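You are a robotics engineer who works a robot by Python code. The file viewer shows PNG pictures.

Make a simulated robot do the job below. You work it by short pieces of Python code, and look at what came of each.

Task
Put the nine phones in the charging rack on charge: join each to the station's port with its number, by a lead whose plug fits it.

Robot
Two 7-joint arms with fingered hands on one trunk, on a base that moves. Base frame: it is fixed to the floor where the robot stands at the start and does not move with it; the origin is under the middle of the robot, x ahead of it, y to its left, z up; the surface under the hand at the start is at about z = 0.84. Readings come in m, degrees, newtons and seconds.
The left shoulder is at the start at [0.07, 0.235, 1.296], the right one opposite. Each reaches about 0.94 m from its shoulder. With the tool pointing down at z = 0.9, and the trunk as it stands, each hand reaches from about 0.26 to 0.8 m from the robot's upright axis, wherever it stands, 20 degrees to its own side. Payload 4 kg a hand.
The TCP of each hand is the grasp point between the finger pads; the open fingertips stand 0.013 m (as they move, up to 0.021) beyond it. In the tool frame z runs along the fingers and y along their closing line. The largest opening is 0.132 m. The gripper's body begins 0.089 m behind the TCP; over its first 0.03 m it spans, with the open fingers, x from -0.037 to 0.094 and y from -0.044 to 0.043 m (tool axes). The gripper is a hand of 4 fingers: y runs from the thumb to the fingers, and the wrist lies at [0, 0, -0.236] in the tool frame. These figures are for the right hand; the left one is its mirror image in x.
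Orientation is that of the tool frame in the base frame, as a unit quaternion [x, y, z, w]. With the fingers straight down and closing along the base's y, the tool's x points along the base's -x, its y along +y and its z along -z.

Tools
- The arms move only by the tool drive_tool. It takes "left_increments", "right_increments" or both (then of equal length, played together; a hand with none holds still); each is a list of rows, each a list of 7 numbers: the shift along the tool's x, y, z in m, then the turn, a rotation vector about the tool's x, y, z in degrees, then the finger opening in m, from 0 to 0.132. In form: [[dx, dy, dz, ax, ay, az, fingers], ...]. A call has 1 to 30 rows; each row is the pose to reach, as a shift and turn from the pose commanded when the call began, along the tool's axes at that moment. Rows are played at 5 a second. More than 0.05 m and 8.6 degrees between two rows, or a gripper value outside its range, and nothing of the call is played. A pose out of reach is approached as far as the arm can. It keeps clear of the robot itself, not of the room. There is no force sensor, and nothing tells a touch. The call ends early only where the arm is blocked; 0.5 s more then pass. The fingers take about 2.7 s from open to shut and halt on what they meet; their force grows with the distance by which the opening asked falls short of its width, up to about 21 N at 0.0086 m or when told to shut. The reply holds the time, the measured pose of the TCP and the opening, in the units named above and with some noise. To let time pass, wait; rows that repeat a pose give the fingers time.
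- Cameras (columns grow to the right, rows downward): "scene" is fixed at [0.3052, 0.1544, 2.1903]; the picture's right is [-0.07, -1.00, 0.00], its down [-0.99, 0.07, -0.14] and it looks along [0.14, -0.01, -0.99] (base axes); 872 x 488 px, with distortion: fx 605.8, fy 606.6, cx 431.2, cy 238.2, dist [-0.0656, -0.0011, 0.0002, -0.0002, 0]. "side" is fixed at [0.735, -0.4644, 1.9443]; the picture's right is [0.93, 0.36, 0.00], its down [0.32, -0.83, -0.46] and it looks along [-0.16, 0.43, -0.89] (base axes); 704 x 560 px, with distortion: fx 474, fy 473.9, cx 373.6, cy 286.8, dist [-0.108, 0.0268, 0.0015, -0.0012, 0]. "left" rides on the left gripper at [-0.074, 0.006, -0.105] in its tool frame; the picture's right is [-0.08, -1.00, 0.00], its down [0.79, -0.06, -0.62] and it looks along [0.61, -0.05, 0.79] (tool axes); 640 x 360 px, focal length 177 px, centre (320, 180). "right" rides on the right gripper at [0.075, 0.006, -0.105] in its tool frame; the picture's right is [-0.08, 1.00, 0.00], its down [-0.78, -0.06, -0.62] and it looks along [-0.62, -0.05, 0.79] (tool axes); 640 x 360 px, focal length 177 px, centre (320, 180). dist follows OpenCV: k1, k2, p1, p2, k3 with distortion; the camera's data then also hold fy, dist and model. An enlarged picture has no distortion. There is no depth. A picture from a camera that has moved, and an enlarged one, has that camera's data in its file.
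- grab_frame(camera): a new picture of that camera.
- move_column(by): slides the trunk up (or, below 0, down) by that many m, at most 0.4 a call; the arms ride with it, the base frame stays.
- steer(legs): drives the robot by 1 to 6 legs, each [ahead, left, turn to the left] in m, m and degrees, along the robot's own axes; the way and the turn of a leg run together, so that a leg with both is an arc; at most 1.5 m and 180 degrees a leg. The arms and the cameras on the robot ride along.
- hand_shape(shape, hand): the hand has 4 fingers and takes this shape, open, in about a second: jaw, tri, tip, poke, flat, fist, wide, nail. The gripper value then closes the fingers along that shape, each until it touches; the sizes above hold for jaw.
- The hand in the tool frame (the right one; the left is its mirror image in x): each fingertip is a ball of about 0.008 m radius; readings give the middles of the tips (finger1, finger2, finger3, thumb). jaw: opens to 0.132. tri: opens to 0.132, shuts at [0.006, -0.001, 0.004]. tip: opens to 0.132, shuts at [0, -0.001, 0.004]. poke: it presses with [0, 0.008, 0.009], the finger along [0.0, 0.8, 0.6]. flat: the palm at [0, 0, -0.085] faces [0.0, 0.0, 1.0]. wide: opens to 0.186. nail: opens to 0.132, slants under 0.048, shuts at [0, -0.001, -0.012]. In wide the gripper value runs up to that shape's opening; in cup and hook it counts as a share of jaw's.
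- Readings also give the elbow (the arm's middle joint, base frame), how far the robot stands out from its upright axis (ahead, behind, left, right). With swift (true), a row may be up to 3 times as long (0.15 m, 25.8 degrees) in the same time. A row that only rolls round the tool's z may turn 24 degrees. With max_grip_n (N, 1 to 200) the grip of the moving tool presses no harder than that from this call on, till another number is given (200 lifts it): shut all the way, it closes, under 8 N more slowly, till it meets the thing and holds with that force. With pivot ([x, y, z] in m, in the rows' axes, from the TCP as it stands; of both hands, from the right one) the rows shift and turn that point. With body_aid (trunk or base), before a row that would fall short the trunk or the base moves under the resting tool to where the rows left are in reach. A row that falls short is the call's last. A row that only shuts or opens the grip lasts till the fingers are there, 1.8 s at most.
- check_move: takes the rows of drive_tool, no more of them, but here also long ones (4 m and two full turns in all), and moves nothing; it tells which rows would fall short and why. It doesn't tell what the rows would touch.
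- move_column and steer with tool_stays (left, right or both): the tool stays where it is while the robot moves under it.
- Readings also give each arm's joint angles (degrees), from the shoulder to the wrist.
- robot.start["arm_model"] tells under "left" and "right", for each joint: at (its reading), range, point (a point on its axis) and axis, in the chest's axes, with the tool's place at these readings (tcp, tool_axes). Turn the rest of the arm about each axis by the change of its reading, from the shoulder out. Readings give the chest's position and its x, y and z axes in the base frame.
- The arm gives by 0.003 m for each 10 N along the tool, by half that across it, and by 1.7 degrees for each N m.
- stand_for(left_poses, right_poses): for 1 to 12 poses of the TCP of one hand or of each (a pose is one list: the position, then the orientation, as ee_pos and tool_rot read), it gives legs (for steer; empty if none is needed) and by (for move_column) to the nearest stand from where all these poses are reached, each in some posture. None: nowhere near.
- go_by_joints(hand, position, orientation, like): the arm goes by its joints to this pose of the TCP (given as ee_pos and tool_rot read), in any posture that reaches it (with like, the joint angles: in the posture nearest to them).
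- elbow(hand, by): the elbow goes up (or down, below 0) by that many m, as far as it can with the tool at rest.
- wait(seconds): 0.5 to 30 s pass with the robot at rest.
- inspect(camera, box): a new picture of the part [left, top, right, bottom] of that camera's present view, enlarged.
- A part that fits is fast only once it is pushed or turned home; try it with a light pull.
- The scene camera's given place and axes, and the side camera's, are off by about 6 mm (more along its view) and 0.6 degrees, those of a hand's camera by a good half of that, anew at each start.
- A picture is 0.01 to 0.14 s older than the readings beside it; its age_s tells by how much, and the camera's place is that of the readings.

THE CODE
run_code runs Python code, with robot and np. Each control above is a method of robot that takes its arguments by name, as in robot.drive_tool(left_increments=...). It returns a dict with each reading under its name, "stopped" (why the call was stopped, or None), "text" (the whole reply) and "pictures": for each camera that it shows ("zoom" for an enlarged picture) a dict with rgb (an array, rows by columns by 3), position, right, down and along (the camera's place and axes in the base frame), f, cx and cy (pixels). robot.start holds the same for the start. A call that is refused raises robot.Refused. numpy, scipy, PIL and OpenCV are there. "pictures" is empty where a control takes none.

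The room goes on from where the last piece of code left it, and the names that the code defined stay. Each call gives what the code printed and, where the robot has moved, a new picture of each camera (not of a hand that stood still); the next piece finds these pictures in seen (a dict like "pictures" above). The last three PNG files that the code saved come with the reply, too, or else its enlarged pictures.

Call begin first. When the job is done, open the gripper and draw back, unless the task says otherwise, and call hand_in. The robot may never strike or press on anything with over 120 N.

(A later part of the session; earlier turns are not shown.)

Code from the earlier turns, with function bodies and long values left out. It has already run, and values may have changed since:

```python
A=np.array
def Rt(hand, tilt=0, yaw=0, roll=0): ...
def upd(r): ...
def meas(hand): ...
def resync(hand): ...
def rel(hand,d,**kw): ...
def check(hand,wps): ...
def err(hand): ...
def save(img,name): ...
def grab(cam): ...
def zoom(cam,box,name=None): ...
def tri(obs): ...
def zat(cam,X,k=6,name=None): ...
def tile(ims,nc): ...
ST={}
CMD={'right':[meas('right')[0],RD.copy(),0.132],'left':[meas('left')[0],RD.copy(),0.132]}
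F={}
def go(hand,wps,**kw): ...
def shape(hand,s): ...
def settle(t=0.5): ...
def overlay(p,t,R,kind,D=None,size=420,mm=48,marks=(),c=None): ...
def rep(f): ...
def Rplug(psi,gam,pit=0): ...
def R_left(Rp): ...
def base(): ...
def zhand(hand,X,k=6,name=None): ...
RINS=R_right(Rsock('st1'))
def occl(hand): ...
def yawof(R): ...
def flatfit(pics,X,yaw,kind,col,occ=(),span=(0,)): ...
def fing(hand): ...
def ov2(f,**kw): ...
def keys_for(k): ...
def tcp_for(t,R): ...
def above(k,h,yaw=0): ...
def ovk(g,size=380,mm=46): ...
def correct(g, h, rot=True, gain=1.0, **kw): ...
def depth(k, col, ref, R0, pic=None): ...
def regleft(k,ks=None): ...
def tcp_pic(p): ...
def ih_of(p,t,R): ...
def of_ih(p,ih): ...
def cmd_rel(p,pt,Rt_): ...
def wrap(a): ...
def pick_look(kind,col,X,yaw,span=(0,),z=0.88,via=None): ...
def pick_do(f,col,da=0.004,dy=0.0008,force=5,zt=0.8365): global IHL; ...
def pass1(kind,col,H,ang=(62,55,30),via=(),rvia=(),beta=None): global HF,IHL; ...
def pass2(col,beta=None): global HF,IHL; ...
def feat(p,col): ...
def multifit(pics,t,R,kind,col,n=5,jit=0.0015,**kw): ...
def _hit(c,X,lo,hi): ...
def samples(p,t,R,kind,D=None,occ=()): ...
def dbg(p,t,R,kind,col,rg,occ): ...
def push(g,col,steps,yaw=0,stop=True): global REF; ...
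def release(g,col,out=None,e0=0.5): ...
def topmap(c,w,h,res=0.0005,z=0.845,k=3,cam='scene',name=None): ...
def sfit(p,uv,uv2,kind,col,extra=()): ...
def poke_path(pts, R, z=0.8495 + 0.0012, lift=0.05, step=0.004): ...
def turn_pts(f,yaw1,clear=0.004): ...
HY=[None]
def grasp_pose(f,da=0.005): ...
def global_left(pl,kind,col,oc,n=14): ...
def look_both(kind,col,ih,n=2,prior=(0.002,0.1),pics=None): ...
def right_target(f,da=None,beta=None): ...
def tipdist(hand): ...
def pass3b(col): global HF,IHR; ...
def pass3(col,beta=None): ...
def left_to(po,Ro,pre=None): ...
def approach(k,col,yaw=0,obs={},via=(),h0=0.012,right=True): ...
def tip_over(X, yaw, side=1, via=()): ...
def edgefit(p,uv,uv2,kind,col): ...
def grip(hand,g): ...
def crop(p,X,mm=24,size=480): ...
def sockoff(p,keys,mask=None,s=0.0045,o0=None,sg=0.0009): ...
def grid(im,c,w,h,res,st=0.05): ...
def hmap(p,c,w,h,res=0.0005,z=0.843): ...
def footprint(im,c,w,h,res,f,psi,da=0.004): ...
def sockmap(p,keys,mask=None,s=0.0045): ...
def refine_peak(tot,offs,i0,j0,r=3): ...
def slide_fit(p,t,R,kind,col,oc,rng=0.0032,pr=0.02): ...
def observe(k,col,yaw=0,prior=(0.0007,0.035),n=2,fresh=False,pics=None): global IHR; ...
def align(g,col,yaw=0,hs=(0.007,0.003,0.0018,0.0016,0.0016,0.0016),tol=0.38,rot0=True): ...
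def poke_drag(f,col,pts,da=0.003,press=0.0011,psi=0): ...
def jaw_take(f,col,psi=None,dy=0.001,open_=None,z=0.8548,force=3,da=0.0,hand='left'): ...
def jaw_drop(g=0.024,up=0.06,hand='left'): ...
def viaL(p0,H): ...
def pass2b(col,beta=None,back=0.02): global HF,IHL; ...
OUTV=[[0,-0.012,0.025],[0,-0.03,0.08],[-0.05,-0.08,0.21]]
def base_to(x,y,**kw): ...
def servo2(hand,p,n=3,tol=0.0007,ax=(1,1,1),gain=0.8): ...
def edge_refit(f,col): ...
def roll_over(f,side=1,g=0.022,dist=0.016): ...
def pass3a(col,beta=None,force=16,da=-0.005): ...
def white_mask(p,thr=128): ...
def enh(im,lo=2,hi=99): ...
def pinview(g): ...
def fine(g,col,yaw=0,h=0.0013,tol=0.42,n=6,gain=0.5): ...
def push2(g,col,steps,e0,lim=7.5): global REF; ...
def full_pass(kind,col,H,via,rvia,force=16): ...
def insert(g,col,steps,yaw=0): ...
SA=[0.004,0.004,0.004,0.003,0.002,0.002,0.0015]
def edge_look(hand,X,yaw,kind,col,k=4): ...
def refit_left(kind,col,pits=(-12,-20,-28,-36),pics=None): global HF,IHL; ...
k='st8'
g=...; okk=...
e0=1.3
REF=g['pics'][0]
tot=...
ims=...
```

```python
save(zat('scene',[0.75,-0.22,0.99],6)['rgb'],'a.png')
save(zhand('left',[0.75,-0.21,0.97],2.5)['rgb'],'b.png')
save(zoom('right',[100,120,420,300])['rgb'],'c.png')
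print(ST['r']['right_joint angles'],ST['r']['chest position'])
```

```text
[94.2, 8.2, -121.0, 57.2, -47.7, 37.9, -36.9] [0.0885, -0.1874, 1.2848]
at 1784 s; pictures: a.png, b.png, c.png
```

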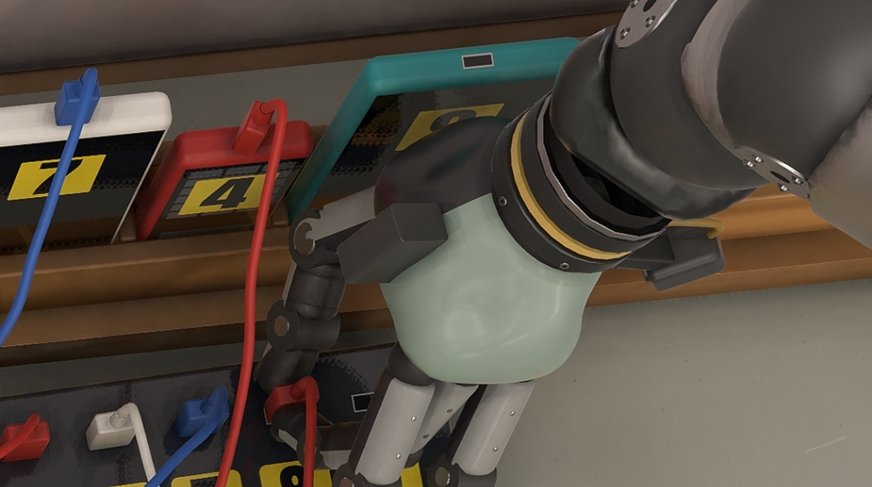

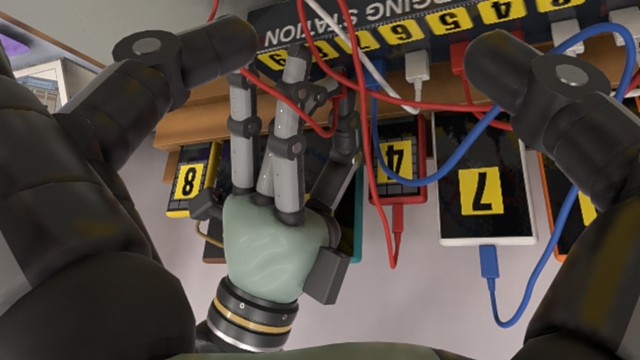

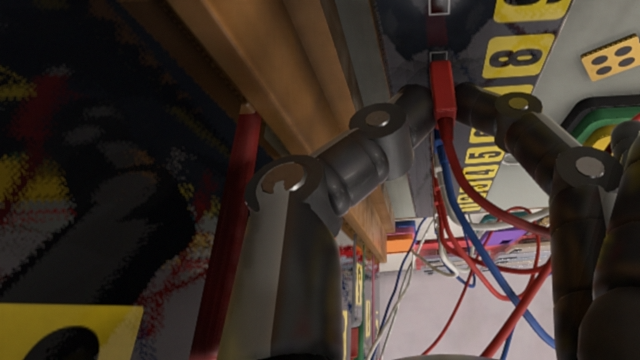

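```python
ims=[]
for d in([0,-0.0005,-0.001],[0,0.0005,-0.001],[0,0,-0.001],[0,0,-0.001]):
    rel('right',d,step=0.0015,max_grip_n=21,tol=0.016); f=depth(k,'red',REF,g['Rs']); e=err('right')[0][2]-e0
    ims+=[ov2(f,size=240,mm=46)[0],crop(zhand('right',F[k],6),F[k]+[0,0,0.005],34,240)]
    if e>10.3 or (f['depth']>8.6 and e>6): break
save(tile(ims,4),'a.png')
```

```text
st8 depth 8.59 of 9.0 miss 0.40 ang [-0.2 -2.6 -1.7] 39/72 | cmd z 0.8980 err [1.4 1.9 5.9] gap 0.0039
st8 depth 10.06 of 9.0 miss 0.39 ang [ 0.1  0.4 -0.8] 45/74 | cmd z 0.8970 err [1.2 1.4 6.8] gap 0.0039
st8 depth 9.12 of 9.0 miss 0.30 ang [ 0.2 -0.9 -1.7] 46/72 | cmd z 0.8960 err [1.5 1.3 7.5] gap 0.0039
at 1785 s; pictures: scene, right, side, a.png
```

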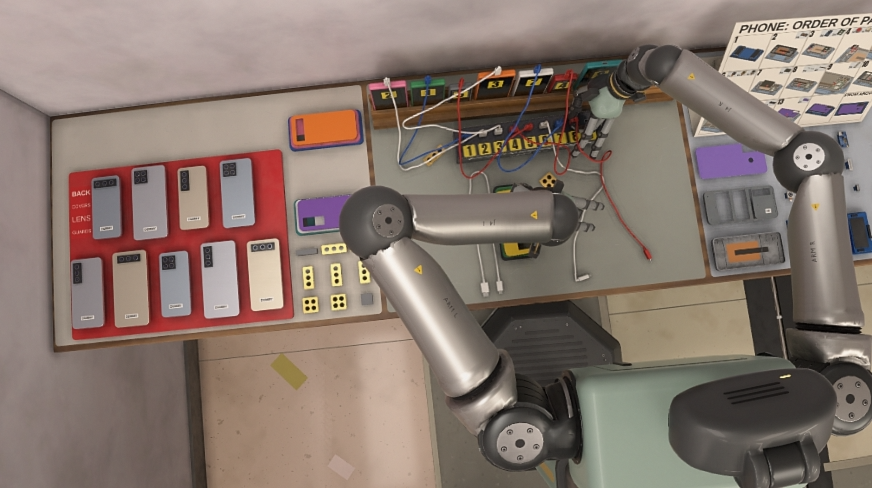

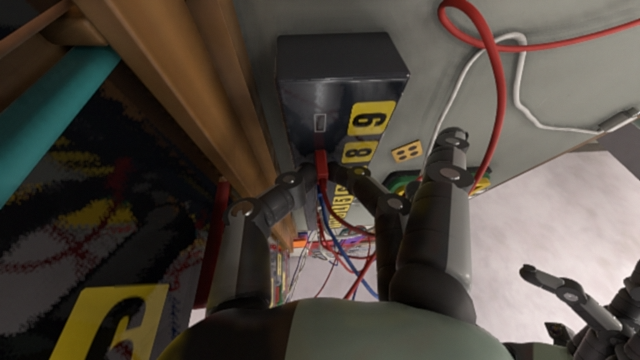

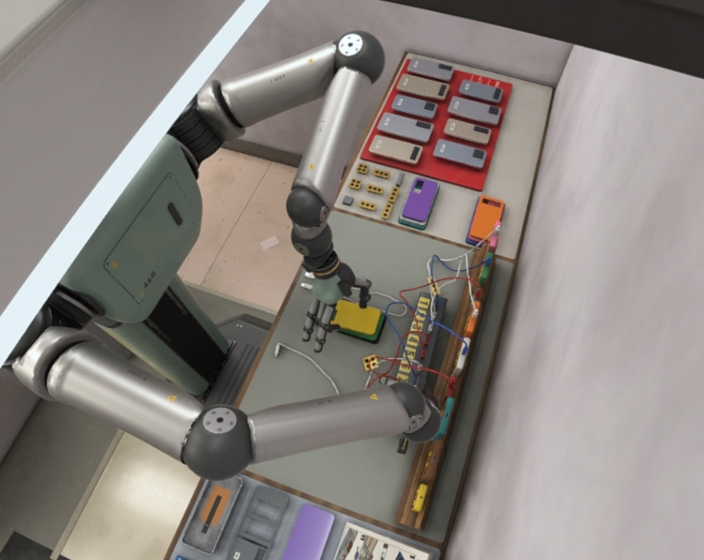

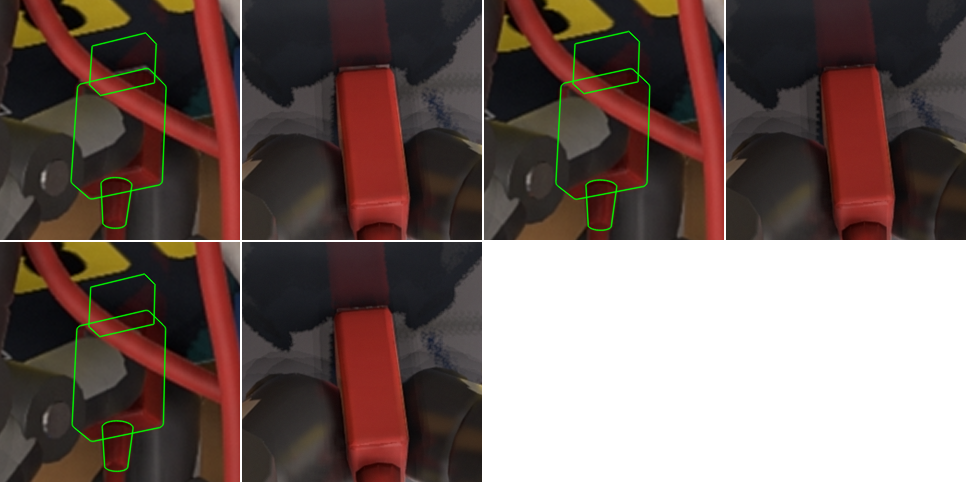

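```python
ims=[]
for d in([0,0,-0.0012],[0,0,-0.001]):
    rel('right',d,step=0.0015,max_grip_n=21,tol=0.016); f=depth(k,'red',REF,g['Rs']); e=err('right')[0][2]-e0
    ims+=[crop(zhand('right',F[k],6),F[k]+[0,0,0.002],20,300)]
    if e>8.5: break
out=release(g,'red',e0=1.3,out=OUTV)
ims+=[ov2(f,size=300,mm=46)[0] for f in out]
save(tile(ims,4),'a.png')
```

```text
st8 depth 9.32 of 9.0 miss 0.20 ang [ 0.2  0.7 -1.8] 52/77 | cmd z 0.8948 err [ 3.   1.9 10. ] gap 0.0039
st8 depth 8.97 of 9.0 miss 0.54 ang [-0.9 -1.1 -1.4] 50/72 | cmd z 0.9038 err [1.  2.  1.3] gap 0.0038
st8 depth 9.40 of 9.0 miss 0.03 ang [ 0.5 -0.4 -0.1] 52/76 | cmd z 0.9050 err [1.1 1.8 0.4] gap 0.0034
st8 depth 9.04 of 9.0 miss 0.61 ang [-0.8 -2.3 -0.6] 67/105 | cmd z 1.1130 err [-0.4  1.2  2.5] gap 0.0284
at 1796 s; pictures: scene, right, side, a.png
```

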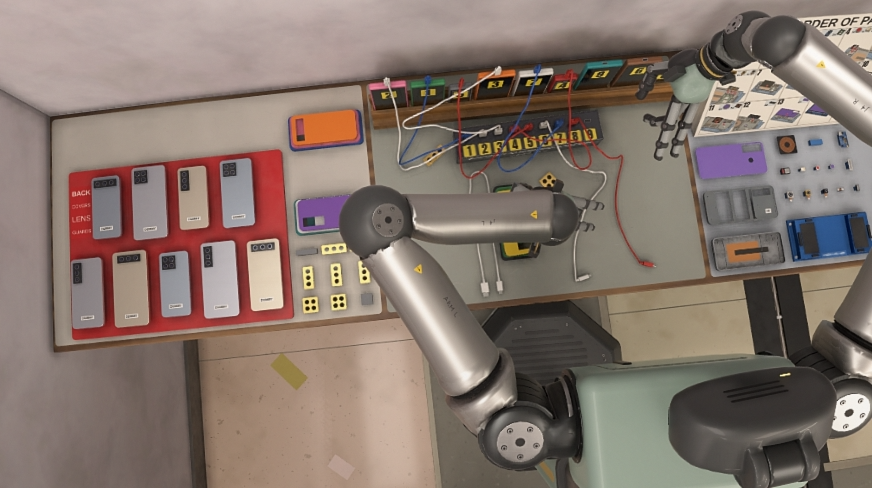

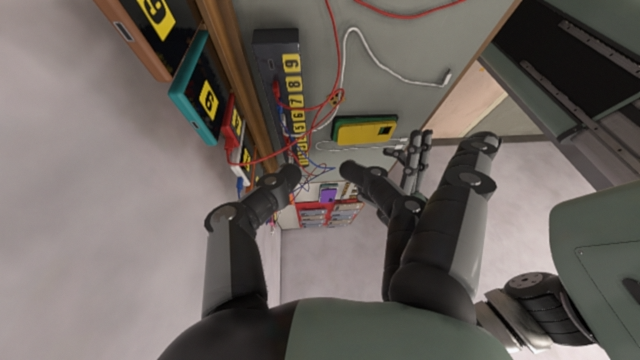

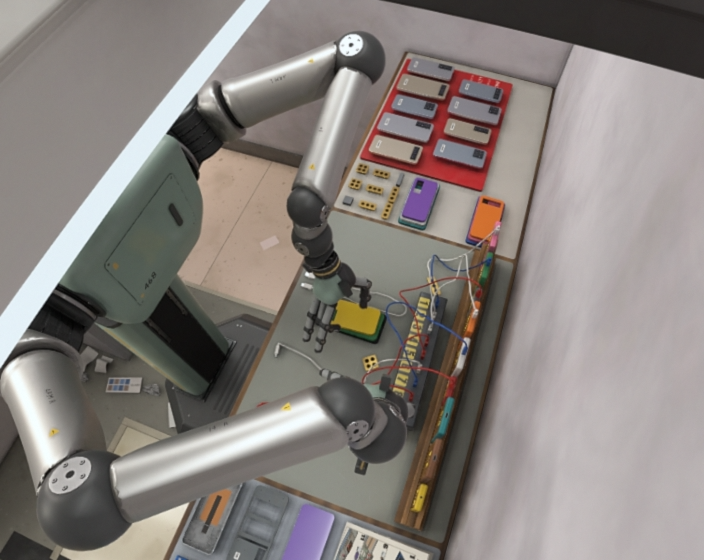

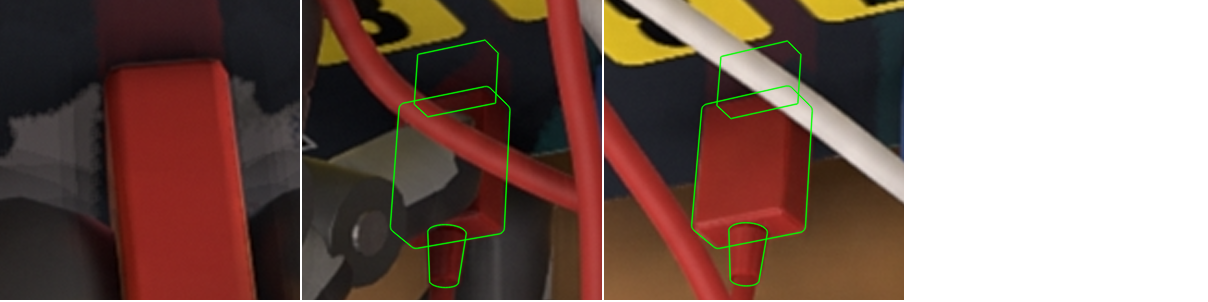

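```python
go('left',[([0.50,-0.06,1.08],Rt('left',10,-20)),([0.45,0.16,1.12],Rt('left',0,-20))])
go('right',[([0.60,-0.44,1.20],RINS)])
im,p=topmap((0.56,-0.16),0.56,0.46,res=0.0006,k=2.0,name='a.png')
zat('side',[0.62,-0.18,0.88],2.6,name='b.png')
```

```text
at 1801 s; pictures: scene, right, left, side, a.png, b.png
```

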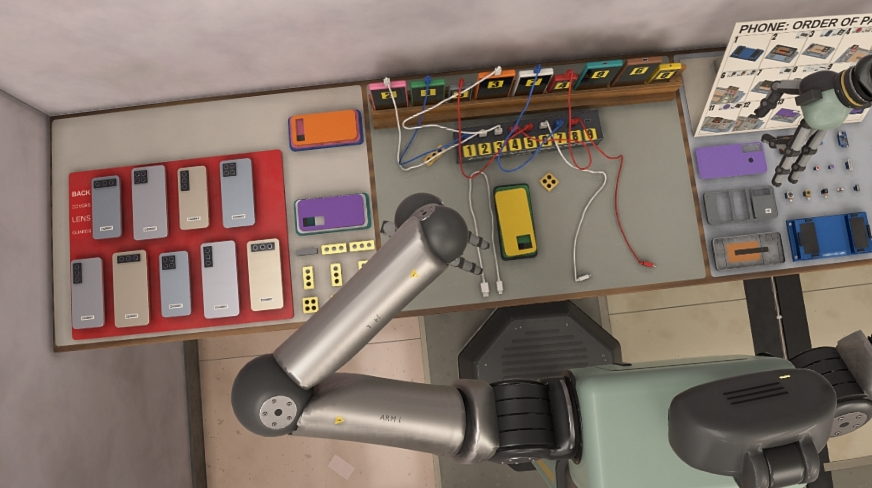

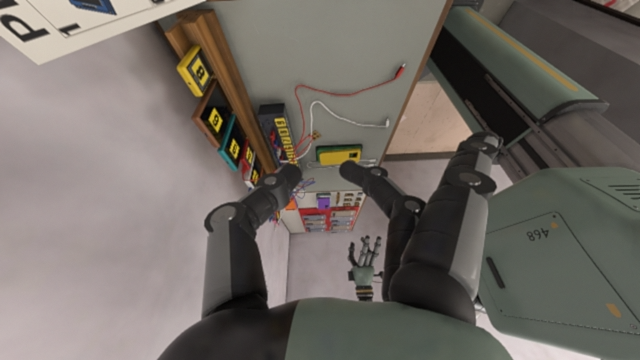

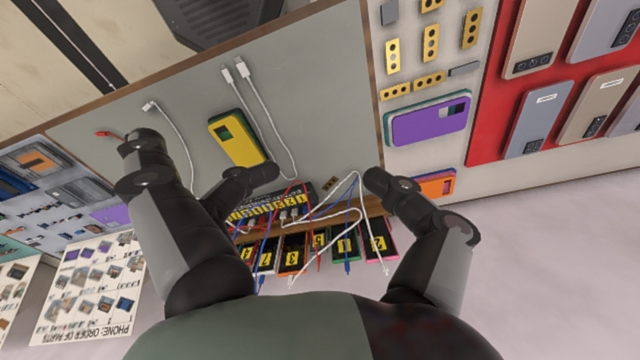

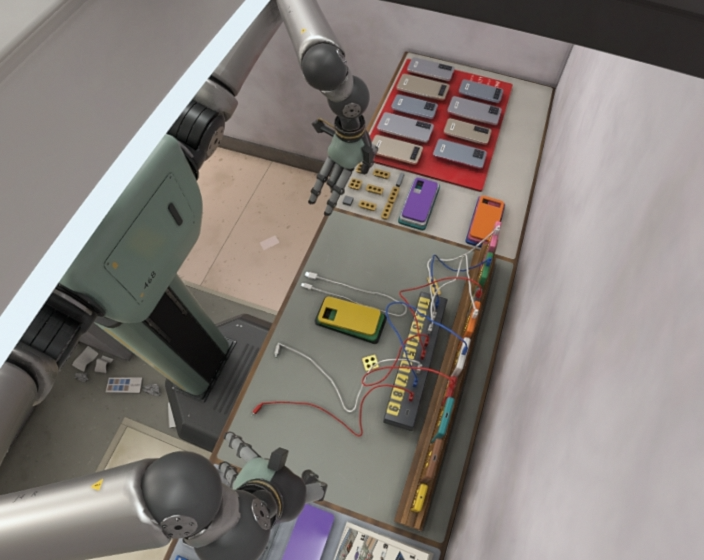

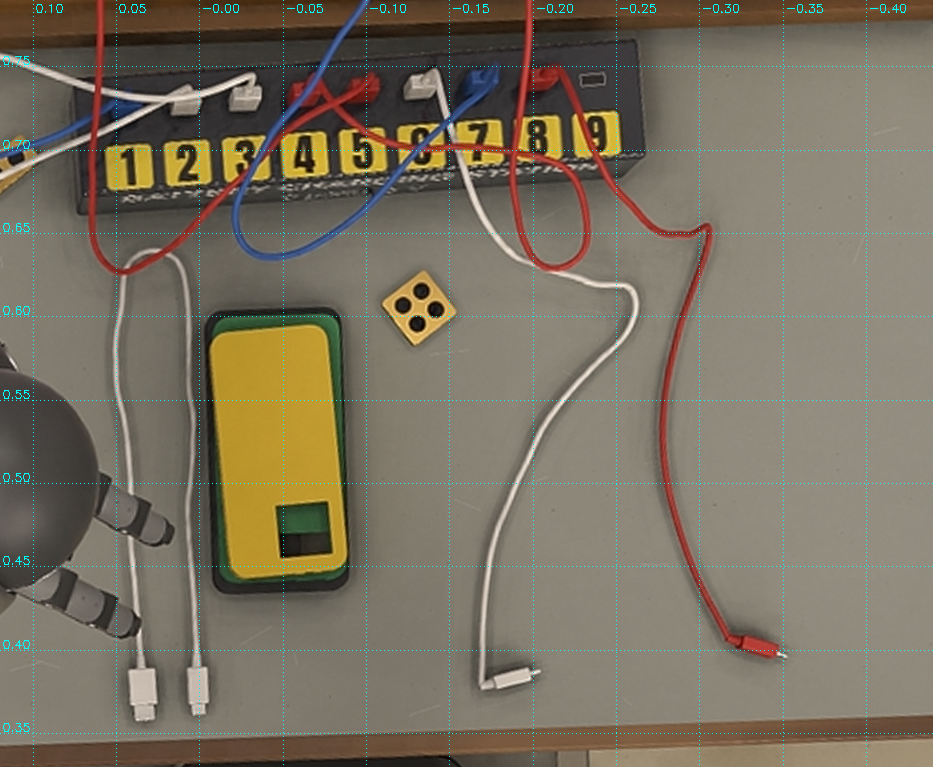

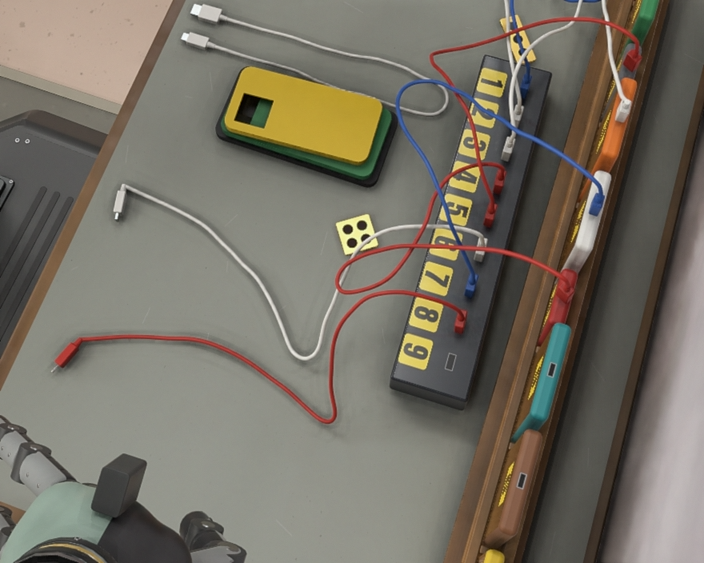

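```python
go('right',[([0.52,-0.40,1.18],RINS)])
base_to(0.06,0.08)
go('right',[([0.44,-0.06,1.10],Rt('right',0,30)),([0.376,0.037,0.96],Rt('right',0,0))],step=0.025); shape('right','jaw'); grip('right',0.024)
pl=zhand('right',[0.376,0.037,0.845],4); f=flatfit([pl],[0.376,0.035],181,'A','white',occ=occl('right'),span=(-4,0,4)); f['pics']=[pl]; print(f['t'],yawof(f['R']),rep(f))
ims=[overlay(pl,f['t'],f['R'],'A',size=400,mm=70)]
f2=jaw_take(f,'white',hand='right',dy=0.0015,open_=0.022)
ims.append(crop(zhand('right',f2['t'],4),f2['t'],70,400)); save(tile(ims,2),'a.png')
```

```text
base [ 0.0631  0.0714 -0.3   ] 1
[0.3785 0.0348 0.8442] -176.48938361169448 good 110/128 rms 0.08 sd [0.12 0.04 0.27 0.17 0.17 0.19]
[0.3773 0.0353 0.8448] -176.27237222274627 good 93/123 rms 0.07 sd [0.16 0.03 0.25 0.17 0.17 0.16]
pos [0.376, 0.0352, 0.8542] f2 [0.0004, 0.0193, 0.0046] th [0.0003, -0.0195, 0.0032] gap 0.0216 [-0.7  2.3 -0.6]
[[0.0227, 0.01, 0.0054], [-0.0001, 0.0143, 0.0051], [-0.0226, 0.007, 0.0047], [0.0005, -0.0152, 0.004]]
at 1820 s; pictures: scene, right, left, side, a.png
```

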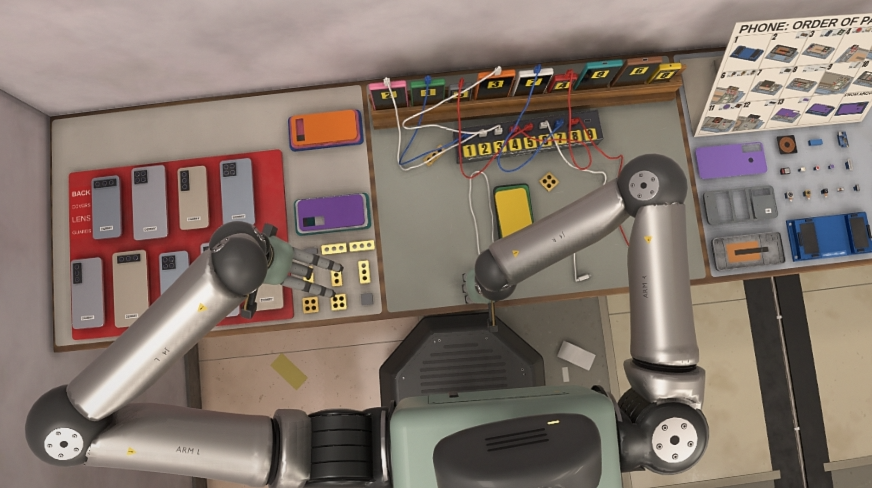

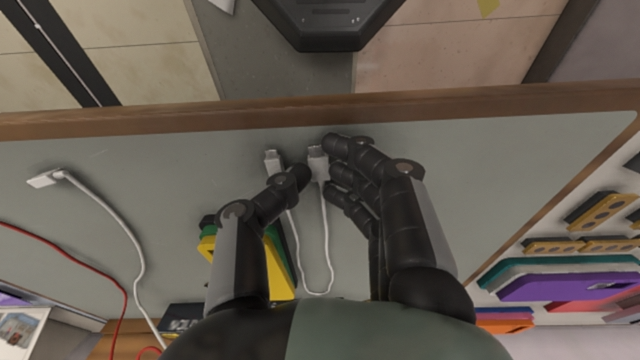

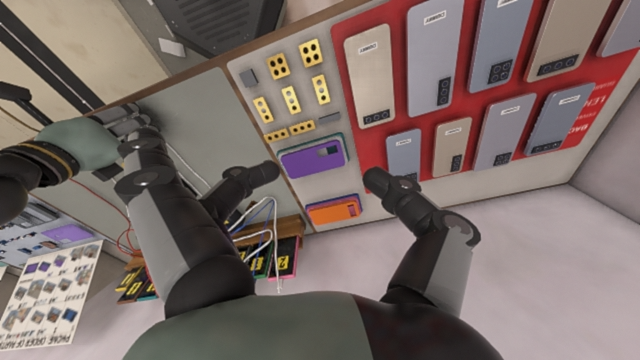

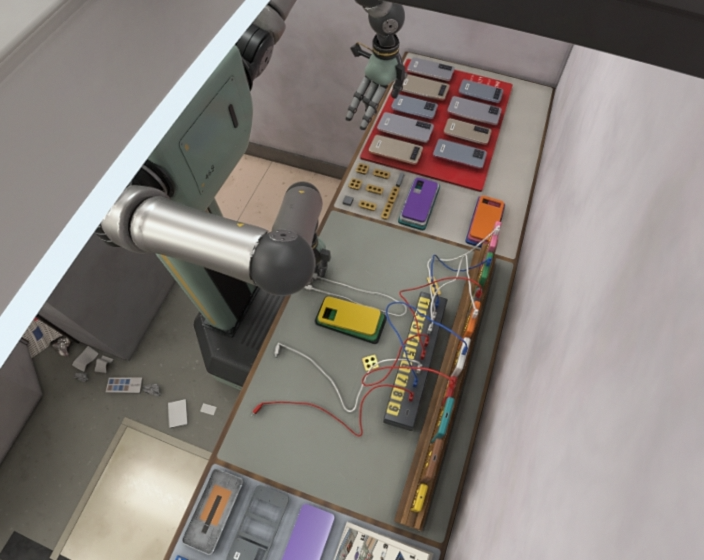

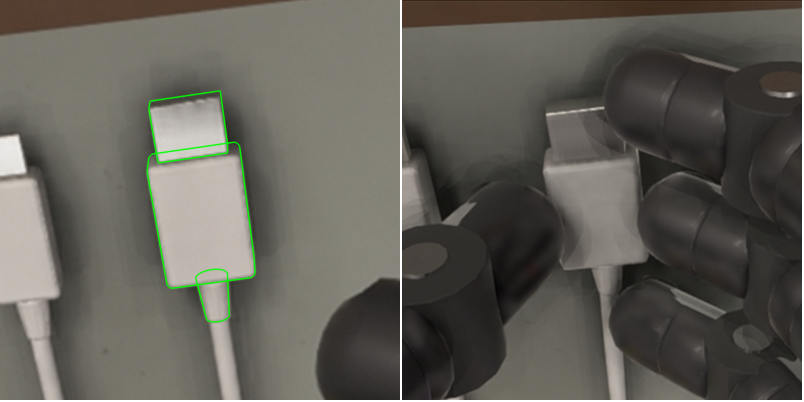

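```python
go('right',[([0.383,0.08,0.8548],Rt('right',0,-5)),([0.397,0.125,0.8548],Rt('right',0,-14))],step=0.007); print(fing('right'))
jaw_drop(0.026,0.06,hand='right')
go('right',[([0.42,0.05,1.02],Rt('right',0,10)),([0.50,-0.17,1.17],RINS)]); shape('right','tip'); grip('right',0.024)
base_to(0.06,0.10)
grip('left',0.026); HY[0]=None
f=pick_look('A','white',[0.397,0.125],166,span=(-10,-5,0,5),via=[([0.42,0.22,1.05],Rt('left',0,-15))])
c=(0.40,0.08); im0=hmap(grab('left'),c,0.24,0.16,0.0004)
save(tile([overlay(f['pics'][0],f['t'],f['R'],'A',size=400),footprint(im0.copy(),c,0.24,0.16,0.0004,f,wrap(yawof(f['R'])-180))],2),'a.png')
print(ST['r']['trunk travel left (down, up)'],ST['r']['chest position'])
```

```text
pos [0.3968, 0.1285, 0.8539] f2 [-0.0001, 0.0143, 0.0051] th [0.0006, -0.0159, 0.0034] gap 0.0088
base [ 0.0576  0.0994 -0.2   ] 0
plug [0.3973 0.1286 0.8434] 163.6 good 99/123 rms 0.09 sd [0.16 0.04 0.24 0.17 0.17 0.16]
[-0.761, 0.179] [0.0613, 0.0986, 1.2798]
at 1848 s; pictures: scene, right, left, side, a.png
```

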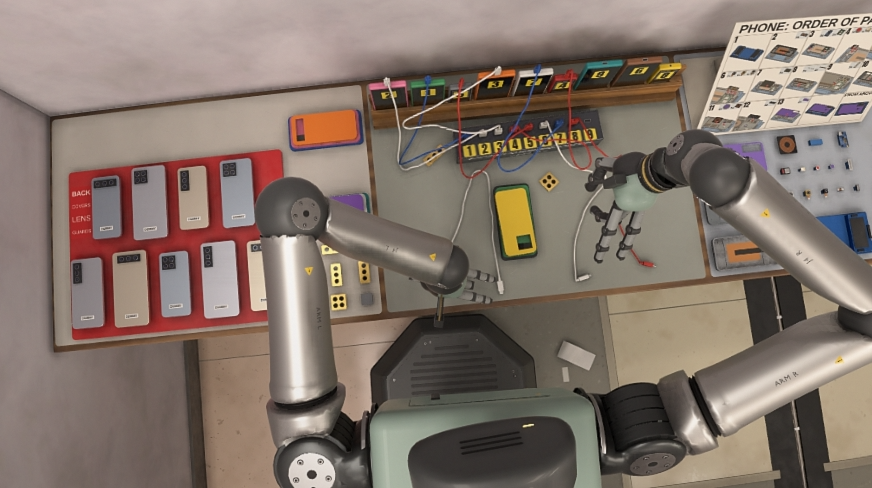

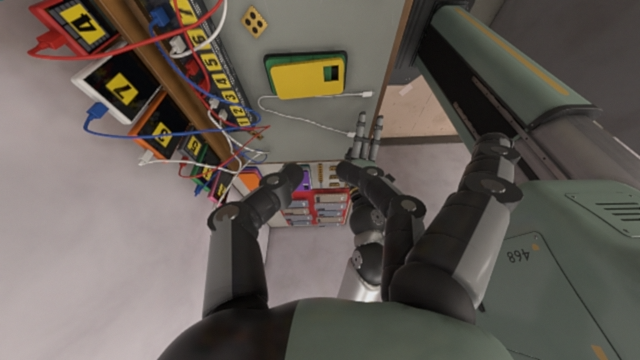

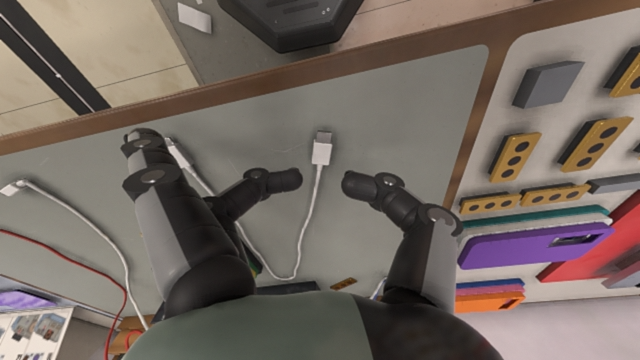

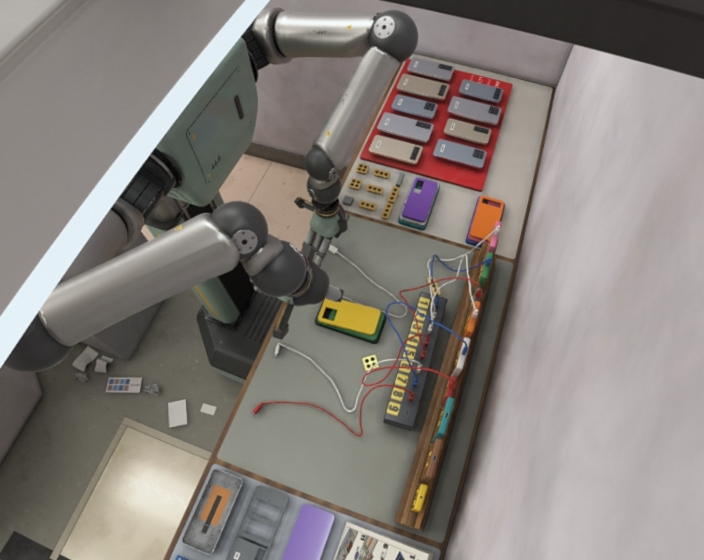

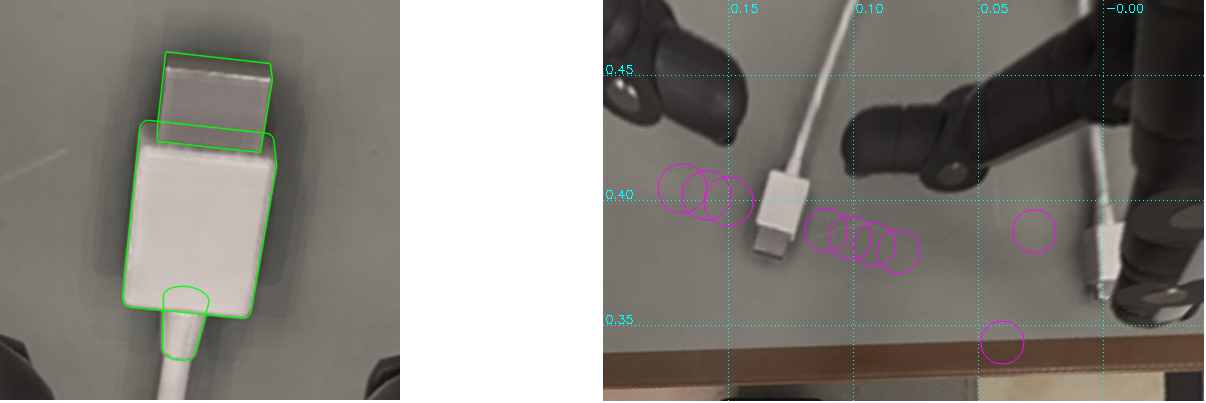

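```python
ims=pick_do(f,'white',zt=0.836); save(tile(ims,2),'a.png')
wl=[([0.43,0.115,0.95],Rt('left',0,-20)),([0.46,0.10,1.10],Rt('left',0,-30)),([0.46,0.10,1.29],Rt('left',0,-40))]
print(check('left',wl))
```

```text
fine [ 0.5767 -0.7723] good 122/123 rms 0.06 sd [0.11 0.04 0.18 0.17 0.16 0.14] zerr -0.6
pos [0.394, 0.13, 0.8375] f2 [-0.0005, 0.0216, -0.011] th [0.0003, -0.0223, -0.0133] gap 0.0261
pos [0.3929, 0.1292, 0.8495] f2 [0.001, 0.0124, -0.0115] th [-0.0001, -0.0183, -0.0128] gap 0.0119
in hand [ 4.5732 -2.0975 -7.8722] [ 2.3 -1.1 -1.9] good 91/98 rms 0.05 sd [0.33 0.08 0.42 0.69 0.59 0.21]
every row is in reach
left fingertips at the last pose, as now bent (base frame): [[0.386, 0.051, 1.289], [0.451, 0.093, 1.3], [0.423, 0.024, 1.288], [0.47, 0.116, 1.302]]
at 1853 s; pictures: scene, left, side, a.png
```

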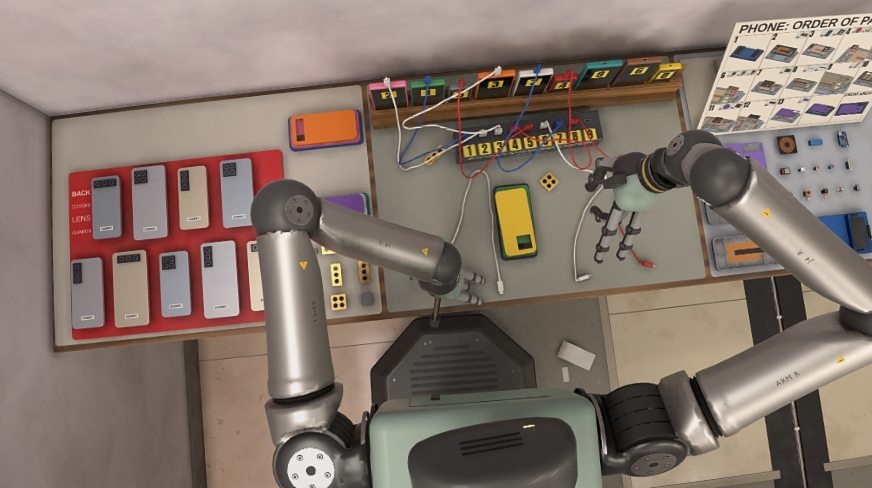

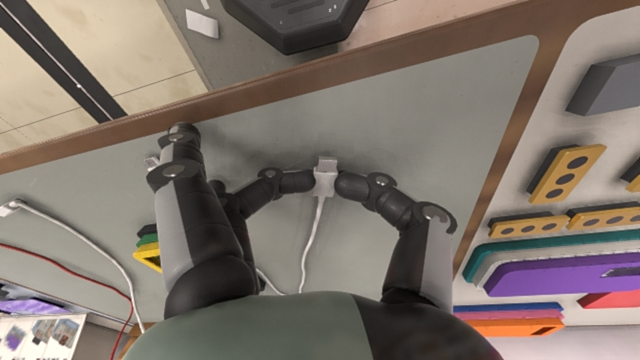

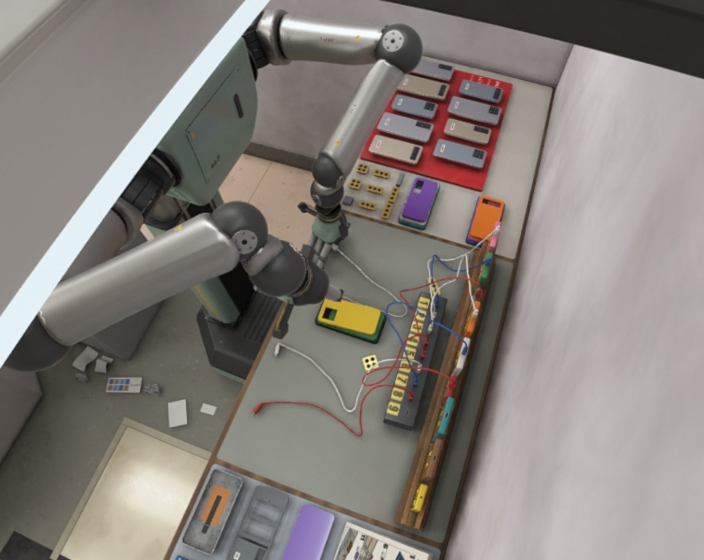

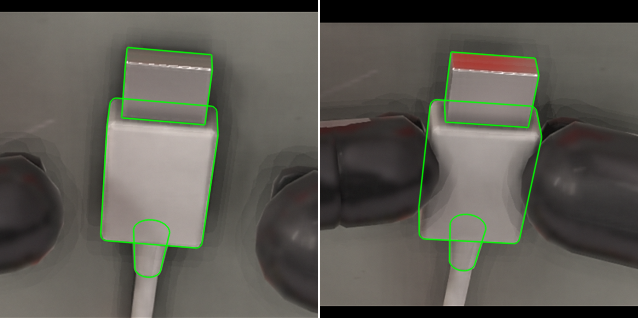

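```python
go('left',[([0.43,0.125,0.95],Rt('left',0,-18))],step=0.014)
base_to(0.03,0.08)
H=A([0.545,0.15,1.18]); p0=CMD['left'][0]
via=[([0.47,0.125,1.08],Rt('left',0,-70)),(H+[-0.02,0.01,-0.02],R_left(Rplug(70,30,15)))]
ims,okp=full_pass('A','white',H,via,[(H+[-0.03,-0.24,0.05],RINS)],force=16); print(okp); save(tile(ims,2),'a.png')
```

```text
base [ 0.0347  0.081  -0.2   ] 0
pos [0.5439, 0.1497, 1.1814] f2 [0.0003, 0.0125, -0.0097] th [-0.0002, -0.0179, -0.0125] gap 0.0102
good 100/163 rms 0.07 sd [0.57 0.65 0.69 0.39 0.25 0.36] [ 4.6355 -1.4066 -4.6555] [  0.6 -10.2   2.1] [ 1.0477 -0.253  -0.5435]
good 129/179 rms 0.06 sd [0.56 0.61 0.62 0.36 0.2  0.23] [ 4.026  -1.4787 -5.3855] [  4.7 -10.8  -1.7] [ 1.7278 -1.0531 -1.1872]
to go [ 0.2693  0.509  22.7592] [1.8931 3.6524 3.3909]
left over [ 0.5725 -0.9986  0.4173]
pos [0.5413, 0.1415, 1.1877] f2 [0.0, 0.0102, 0.0046] th [0.0002, -0.0097, 0.0026] gap 0.0023
pos [0.5422, 0.1414, 1.1895] f2 [0.0, 0.0102, 0.0046] th [0.0002, -0.0097, 0.0026] gap 0.0023
right holds good 140/170 rms 0.06 sd [0.71 0.82 0.78 0.46 0.22 0.2 ] [1.9451 0.4597 7.4309] [ 7.7 -5.5 -2.6]
True
at 1876 s; pictures: scene, right, left, side, a.png
```

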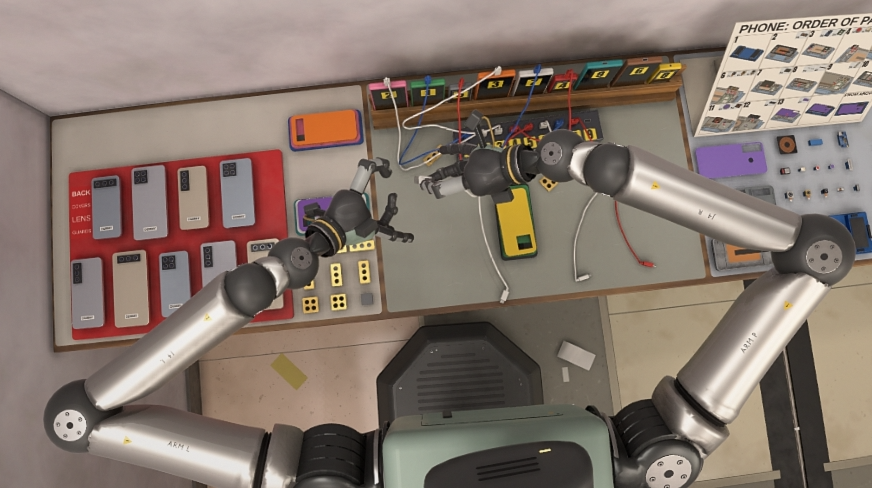

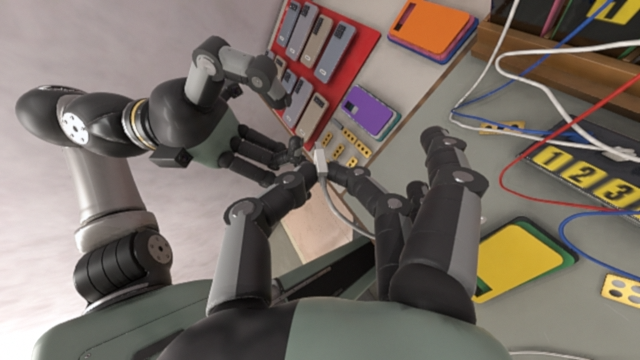

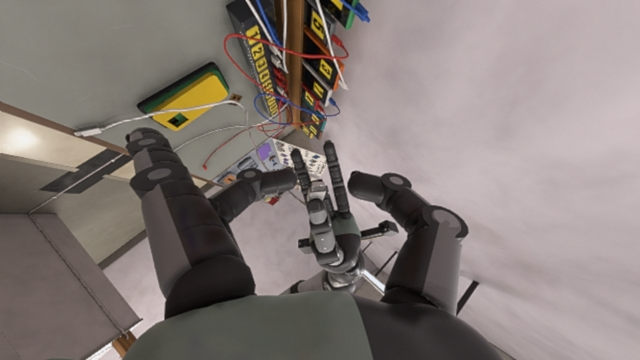

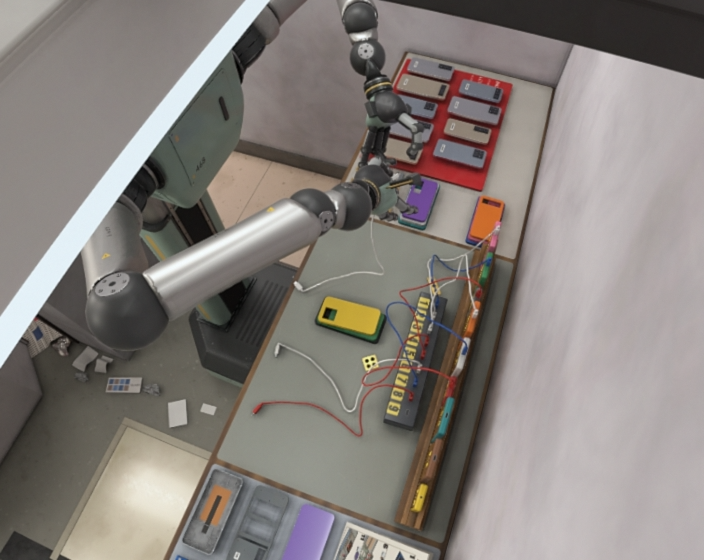

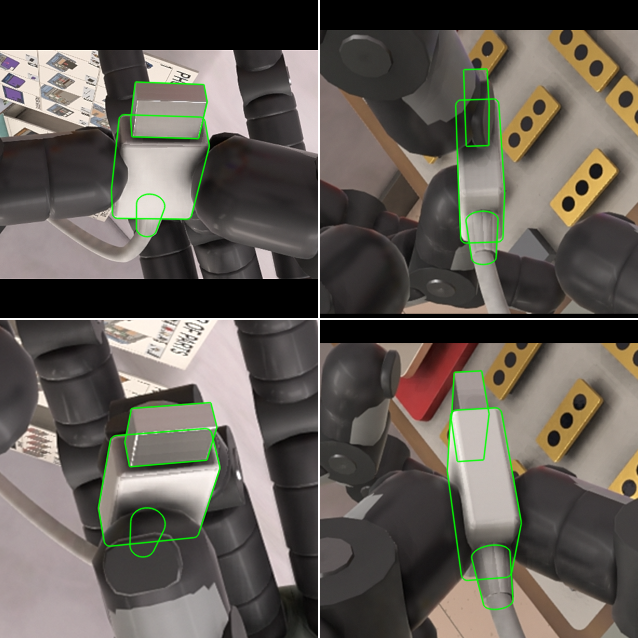

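```python
go('left',[(CMD['left'][0]+[-0.0,0.03,0],None,0.06)])
Rc=CMD['right'][1].copy()
go('right',[([0.53,0.13,1.26],Rc),([0.52,0.12,1.33],Rc)],step=0.012); print(fing('right'))
a=grab('side')['rgb'][150:420,200:520]
r=upd(robot.move_column(by=0.15)); settle(1.5)
for h in CMD: resync(h)
print(fing('right'),ST['r']['trunk travel left (down, up)'])
save(tile([a,grab('side')['rgb'][150:420,200:520]],2),'a.png')
```

```text
pos [0.5213, 0.1208, 1.3306] f2 [0.0, 0.0102, 0.0046] th [0.0002, -0.0097, 0.0026] gap 0.0022
pos [0.5215, 0.1199, 1.4797] f2 [0.0, 0.0102, 0.0046] th [0.0002, -0.0097, 0.0026] gap 0.0022 [-0.911, 0.029]
at 1885 s; pictures: scene, right, left, side, a.png
```

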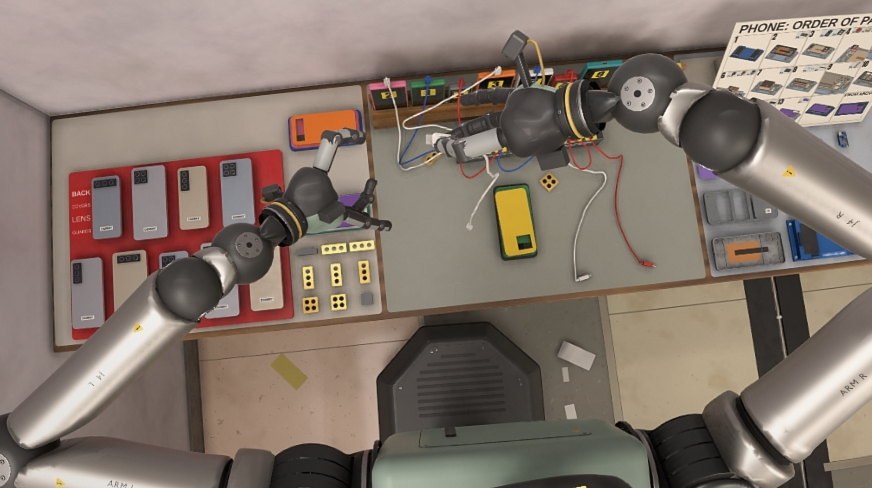

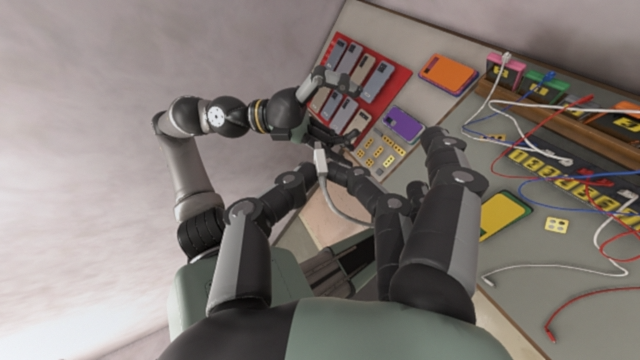

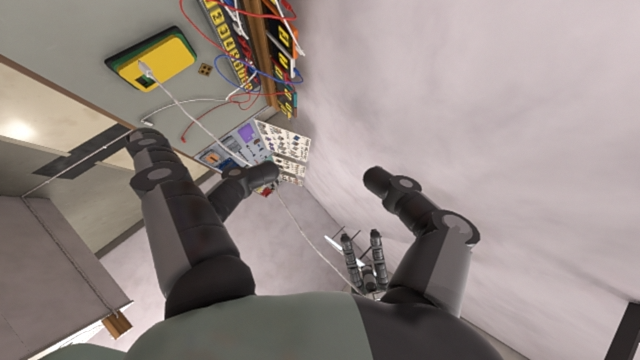

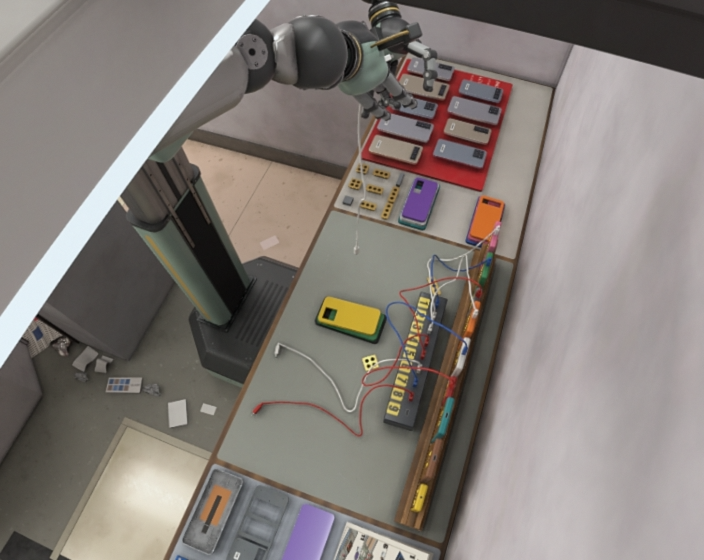

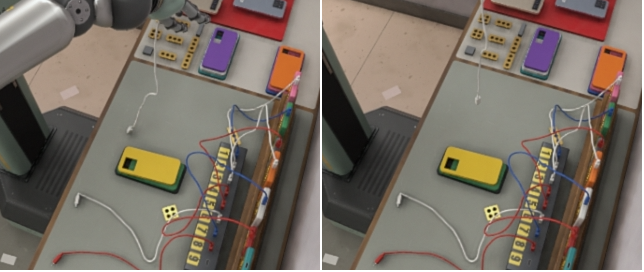

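```python
ps,pc_,pl=grab('side'),grab('scene'),grab('left')
print(tri([(pc_,(469,226)),(ps,(356,251))]))
print(ST['r']['right_elbow'],ST['r']['left_elbow'],meas('right')[0]-meas('right')[1][:,2]*0.236,meas('left')[0])
X=tri([(pc_,(469,226)),(ps,(356,251))])[0]
save(tile([crop(zat('side',X,6),X,90,400),crop(zat('scene',X,6),X,90,400),crop(zhand('left',X,4),X,90,400)],3),'a.png')
```

```text
(array([0.4933, 0.0678, 0.9902]), [1.5, 1.5])
[0.3104, -0.3621, 1.6121] [0.1854, 0.6514, 1.4783] [ 0.513  -0.0703  1.6191] [0.5484 0.2337 1.3231]
at 1886 s; pictures: a.png
```

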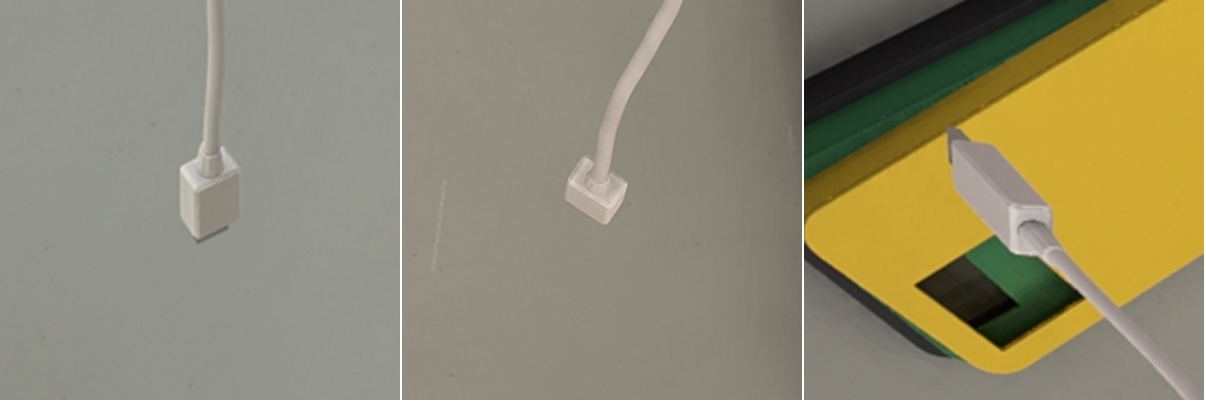

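```python
r=upd(robot.move_column(by=-0.07)); settle()
for h in CMD: resync(h)
base_to(0.035,-0.20); print(fing('right'))
k='st9'; pt,Rtg=tcp_for(*above(k,0.03,0))
go('right',[([0.50,-0.23,1.39],Rtg)],step=0.01,astep=4); settle(3.0)
ps,pc_=grab('side'),grab('scene'); print(ST['r']['right_elbow'])
```

```text
base [ 0.0337 -0.1947 -0.2   ] 3
pos [0.5264, -0.1531, 1.409] f2 [0.0, 0.0102, 0.0046] th [0.0002, -0.0097, 0.0026] gap 0.0022
[0.2965, -0.5844, 1.6054]
at 1906 s; pictures: scene, right, left, side
```

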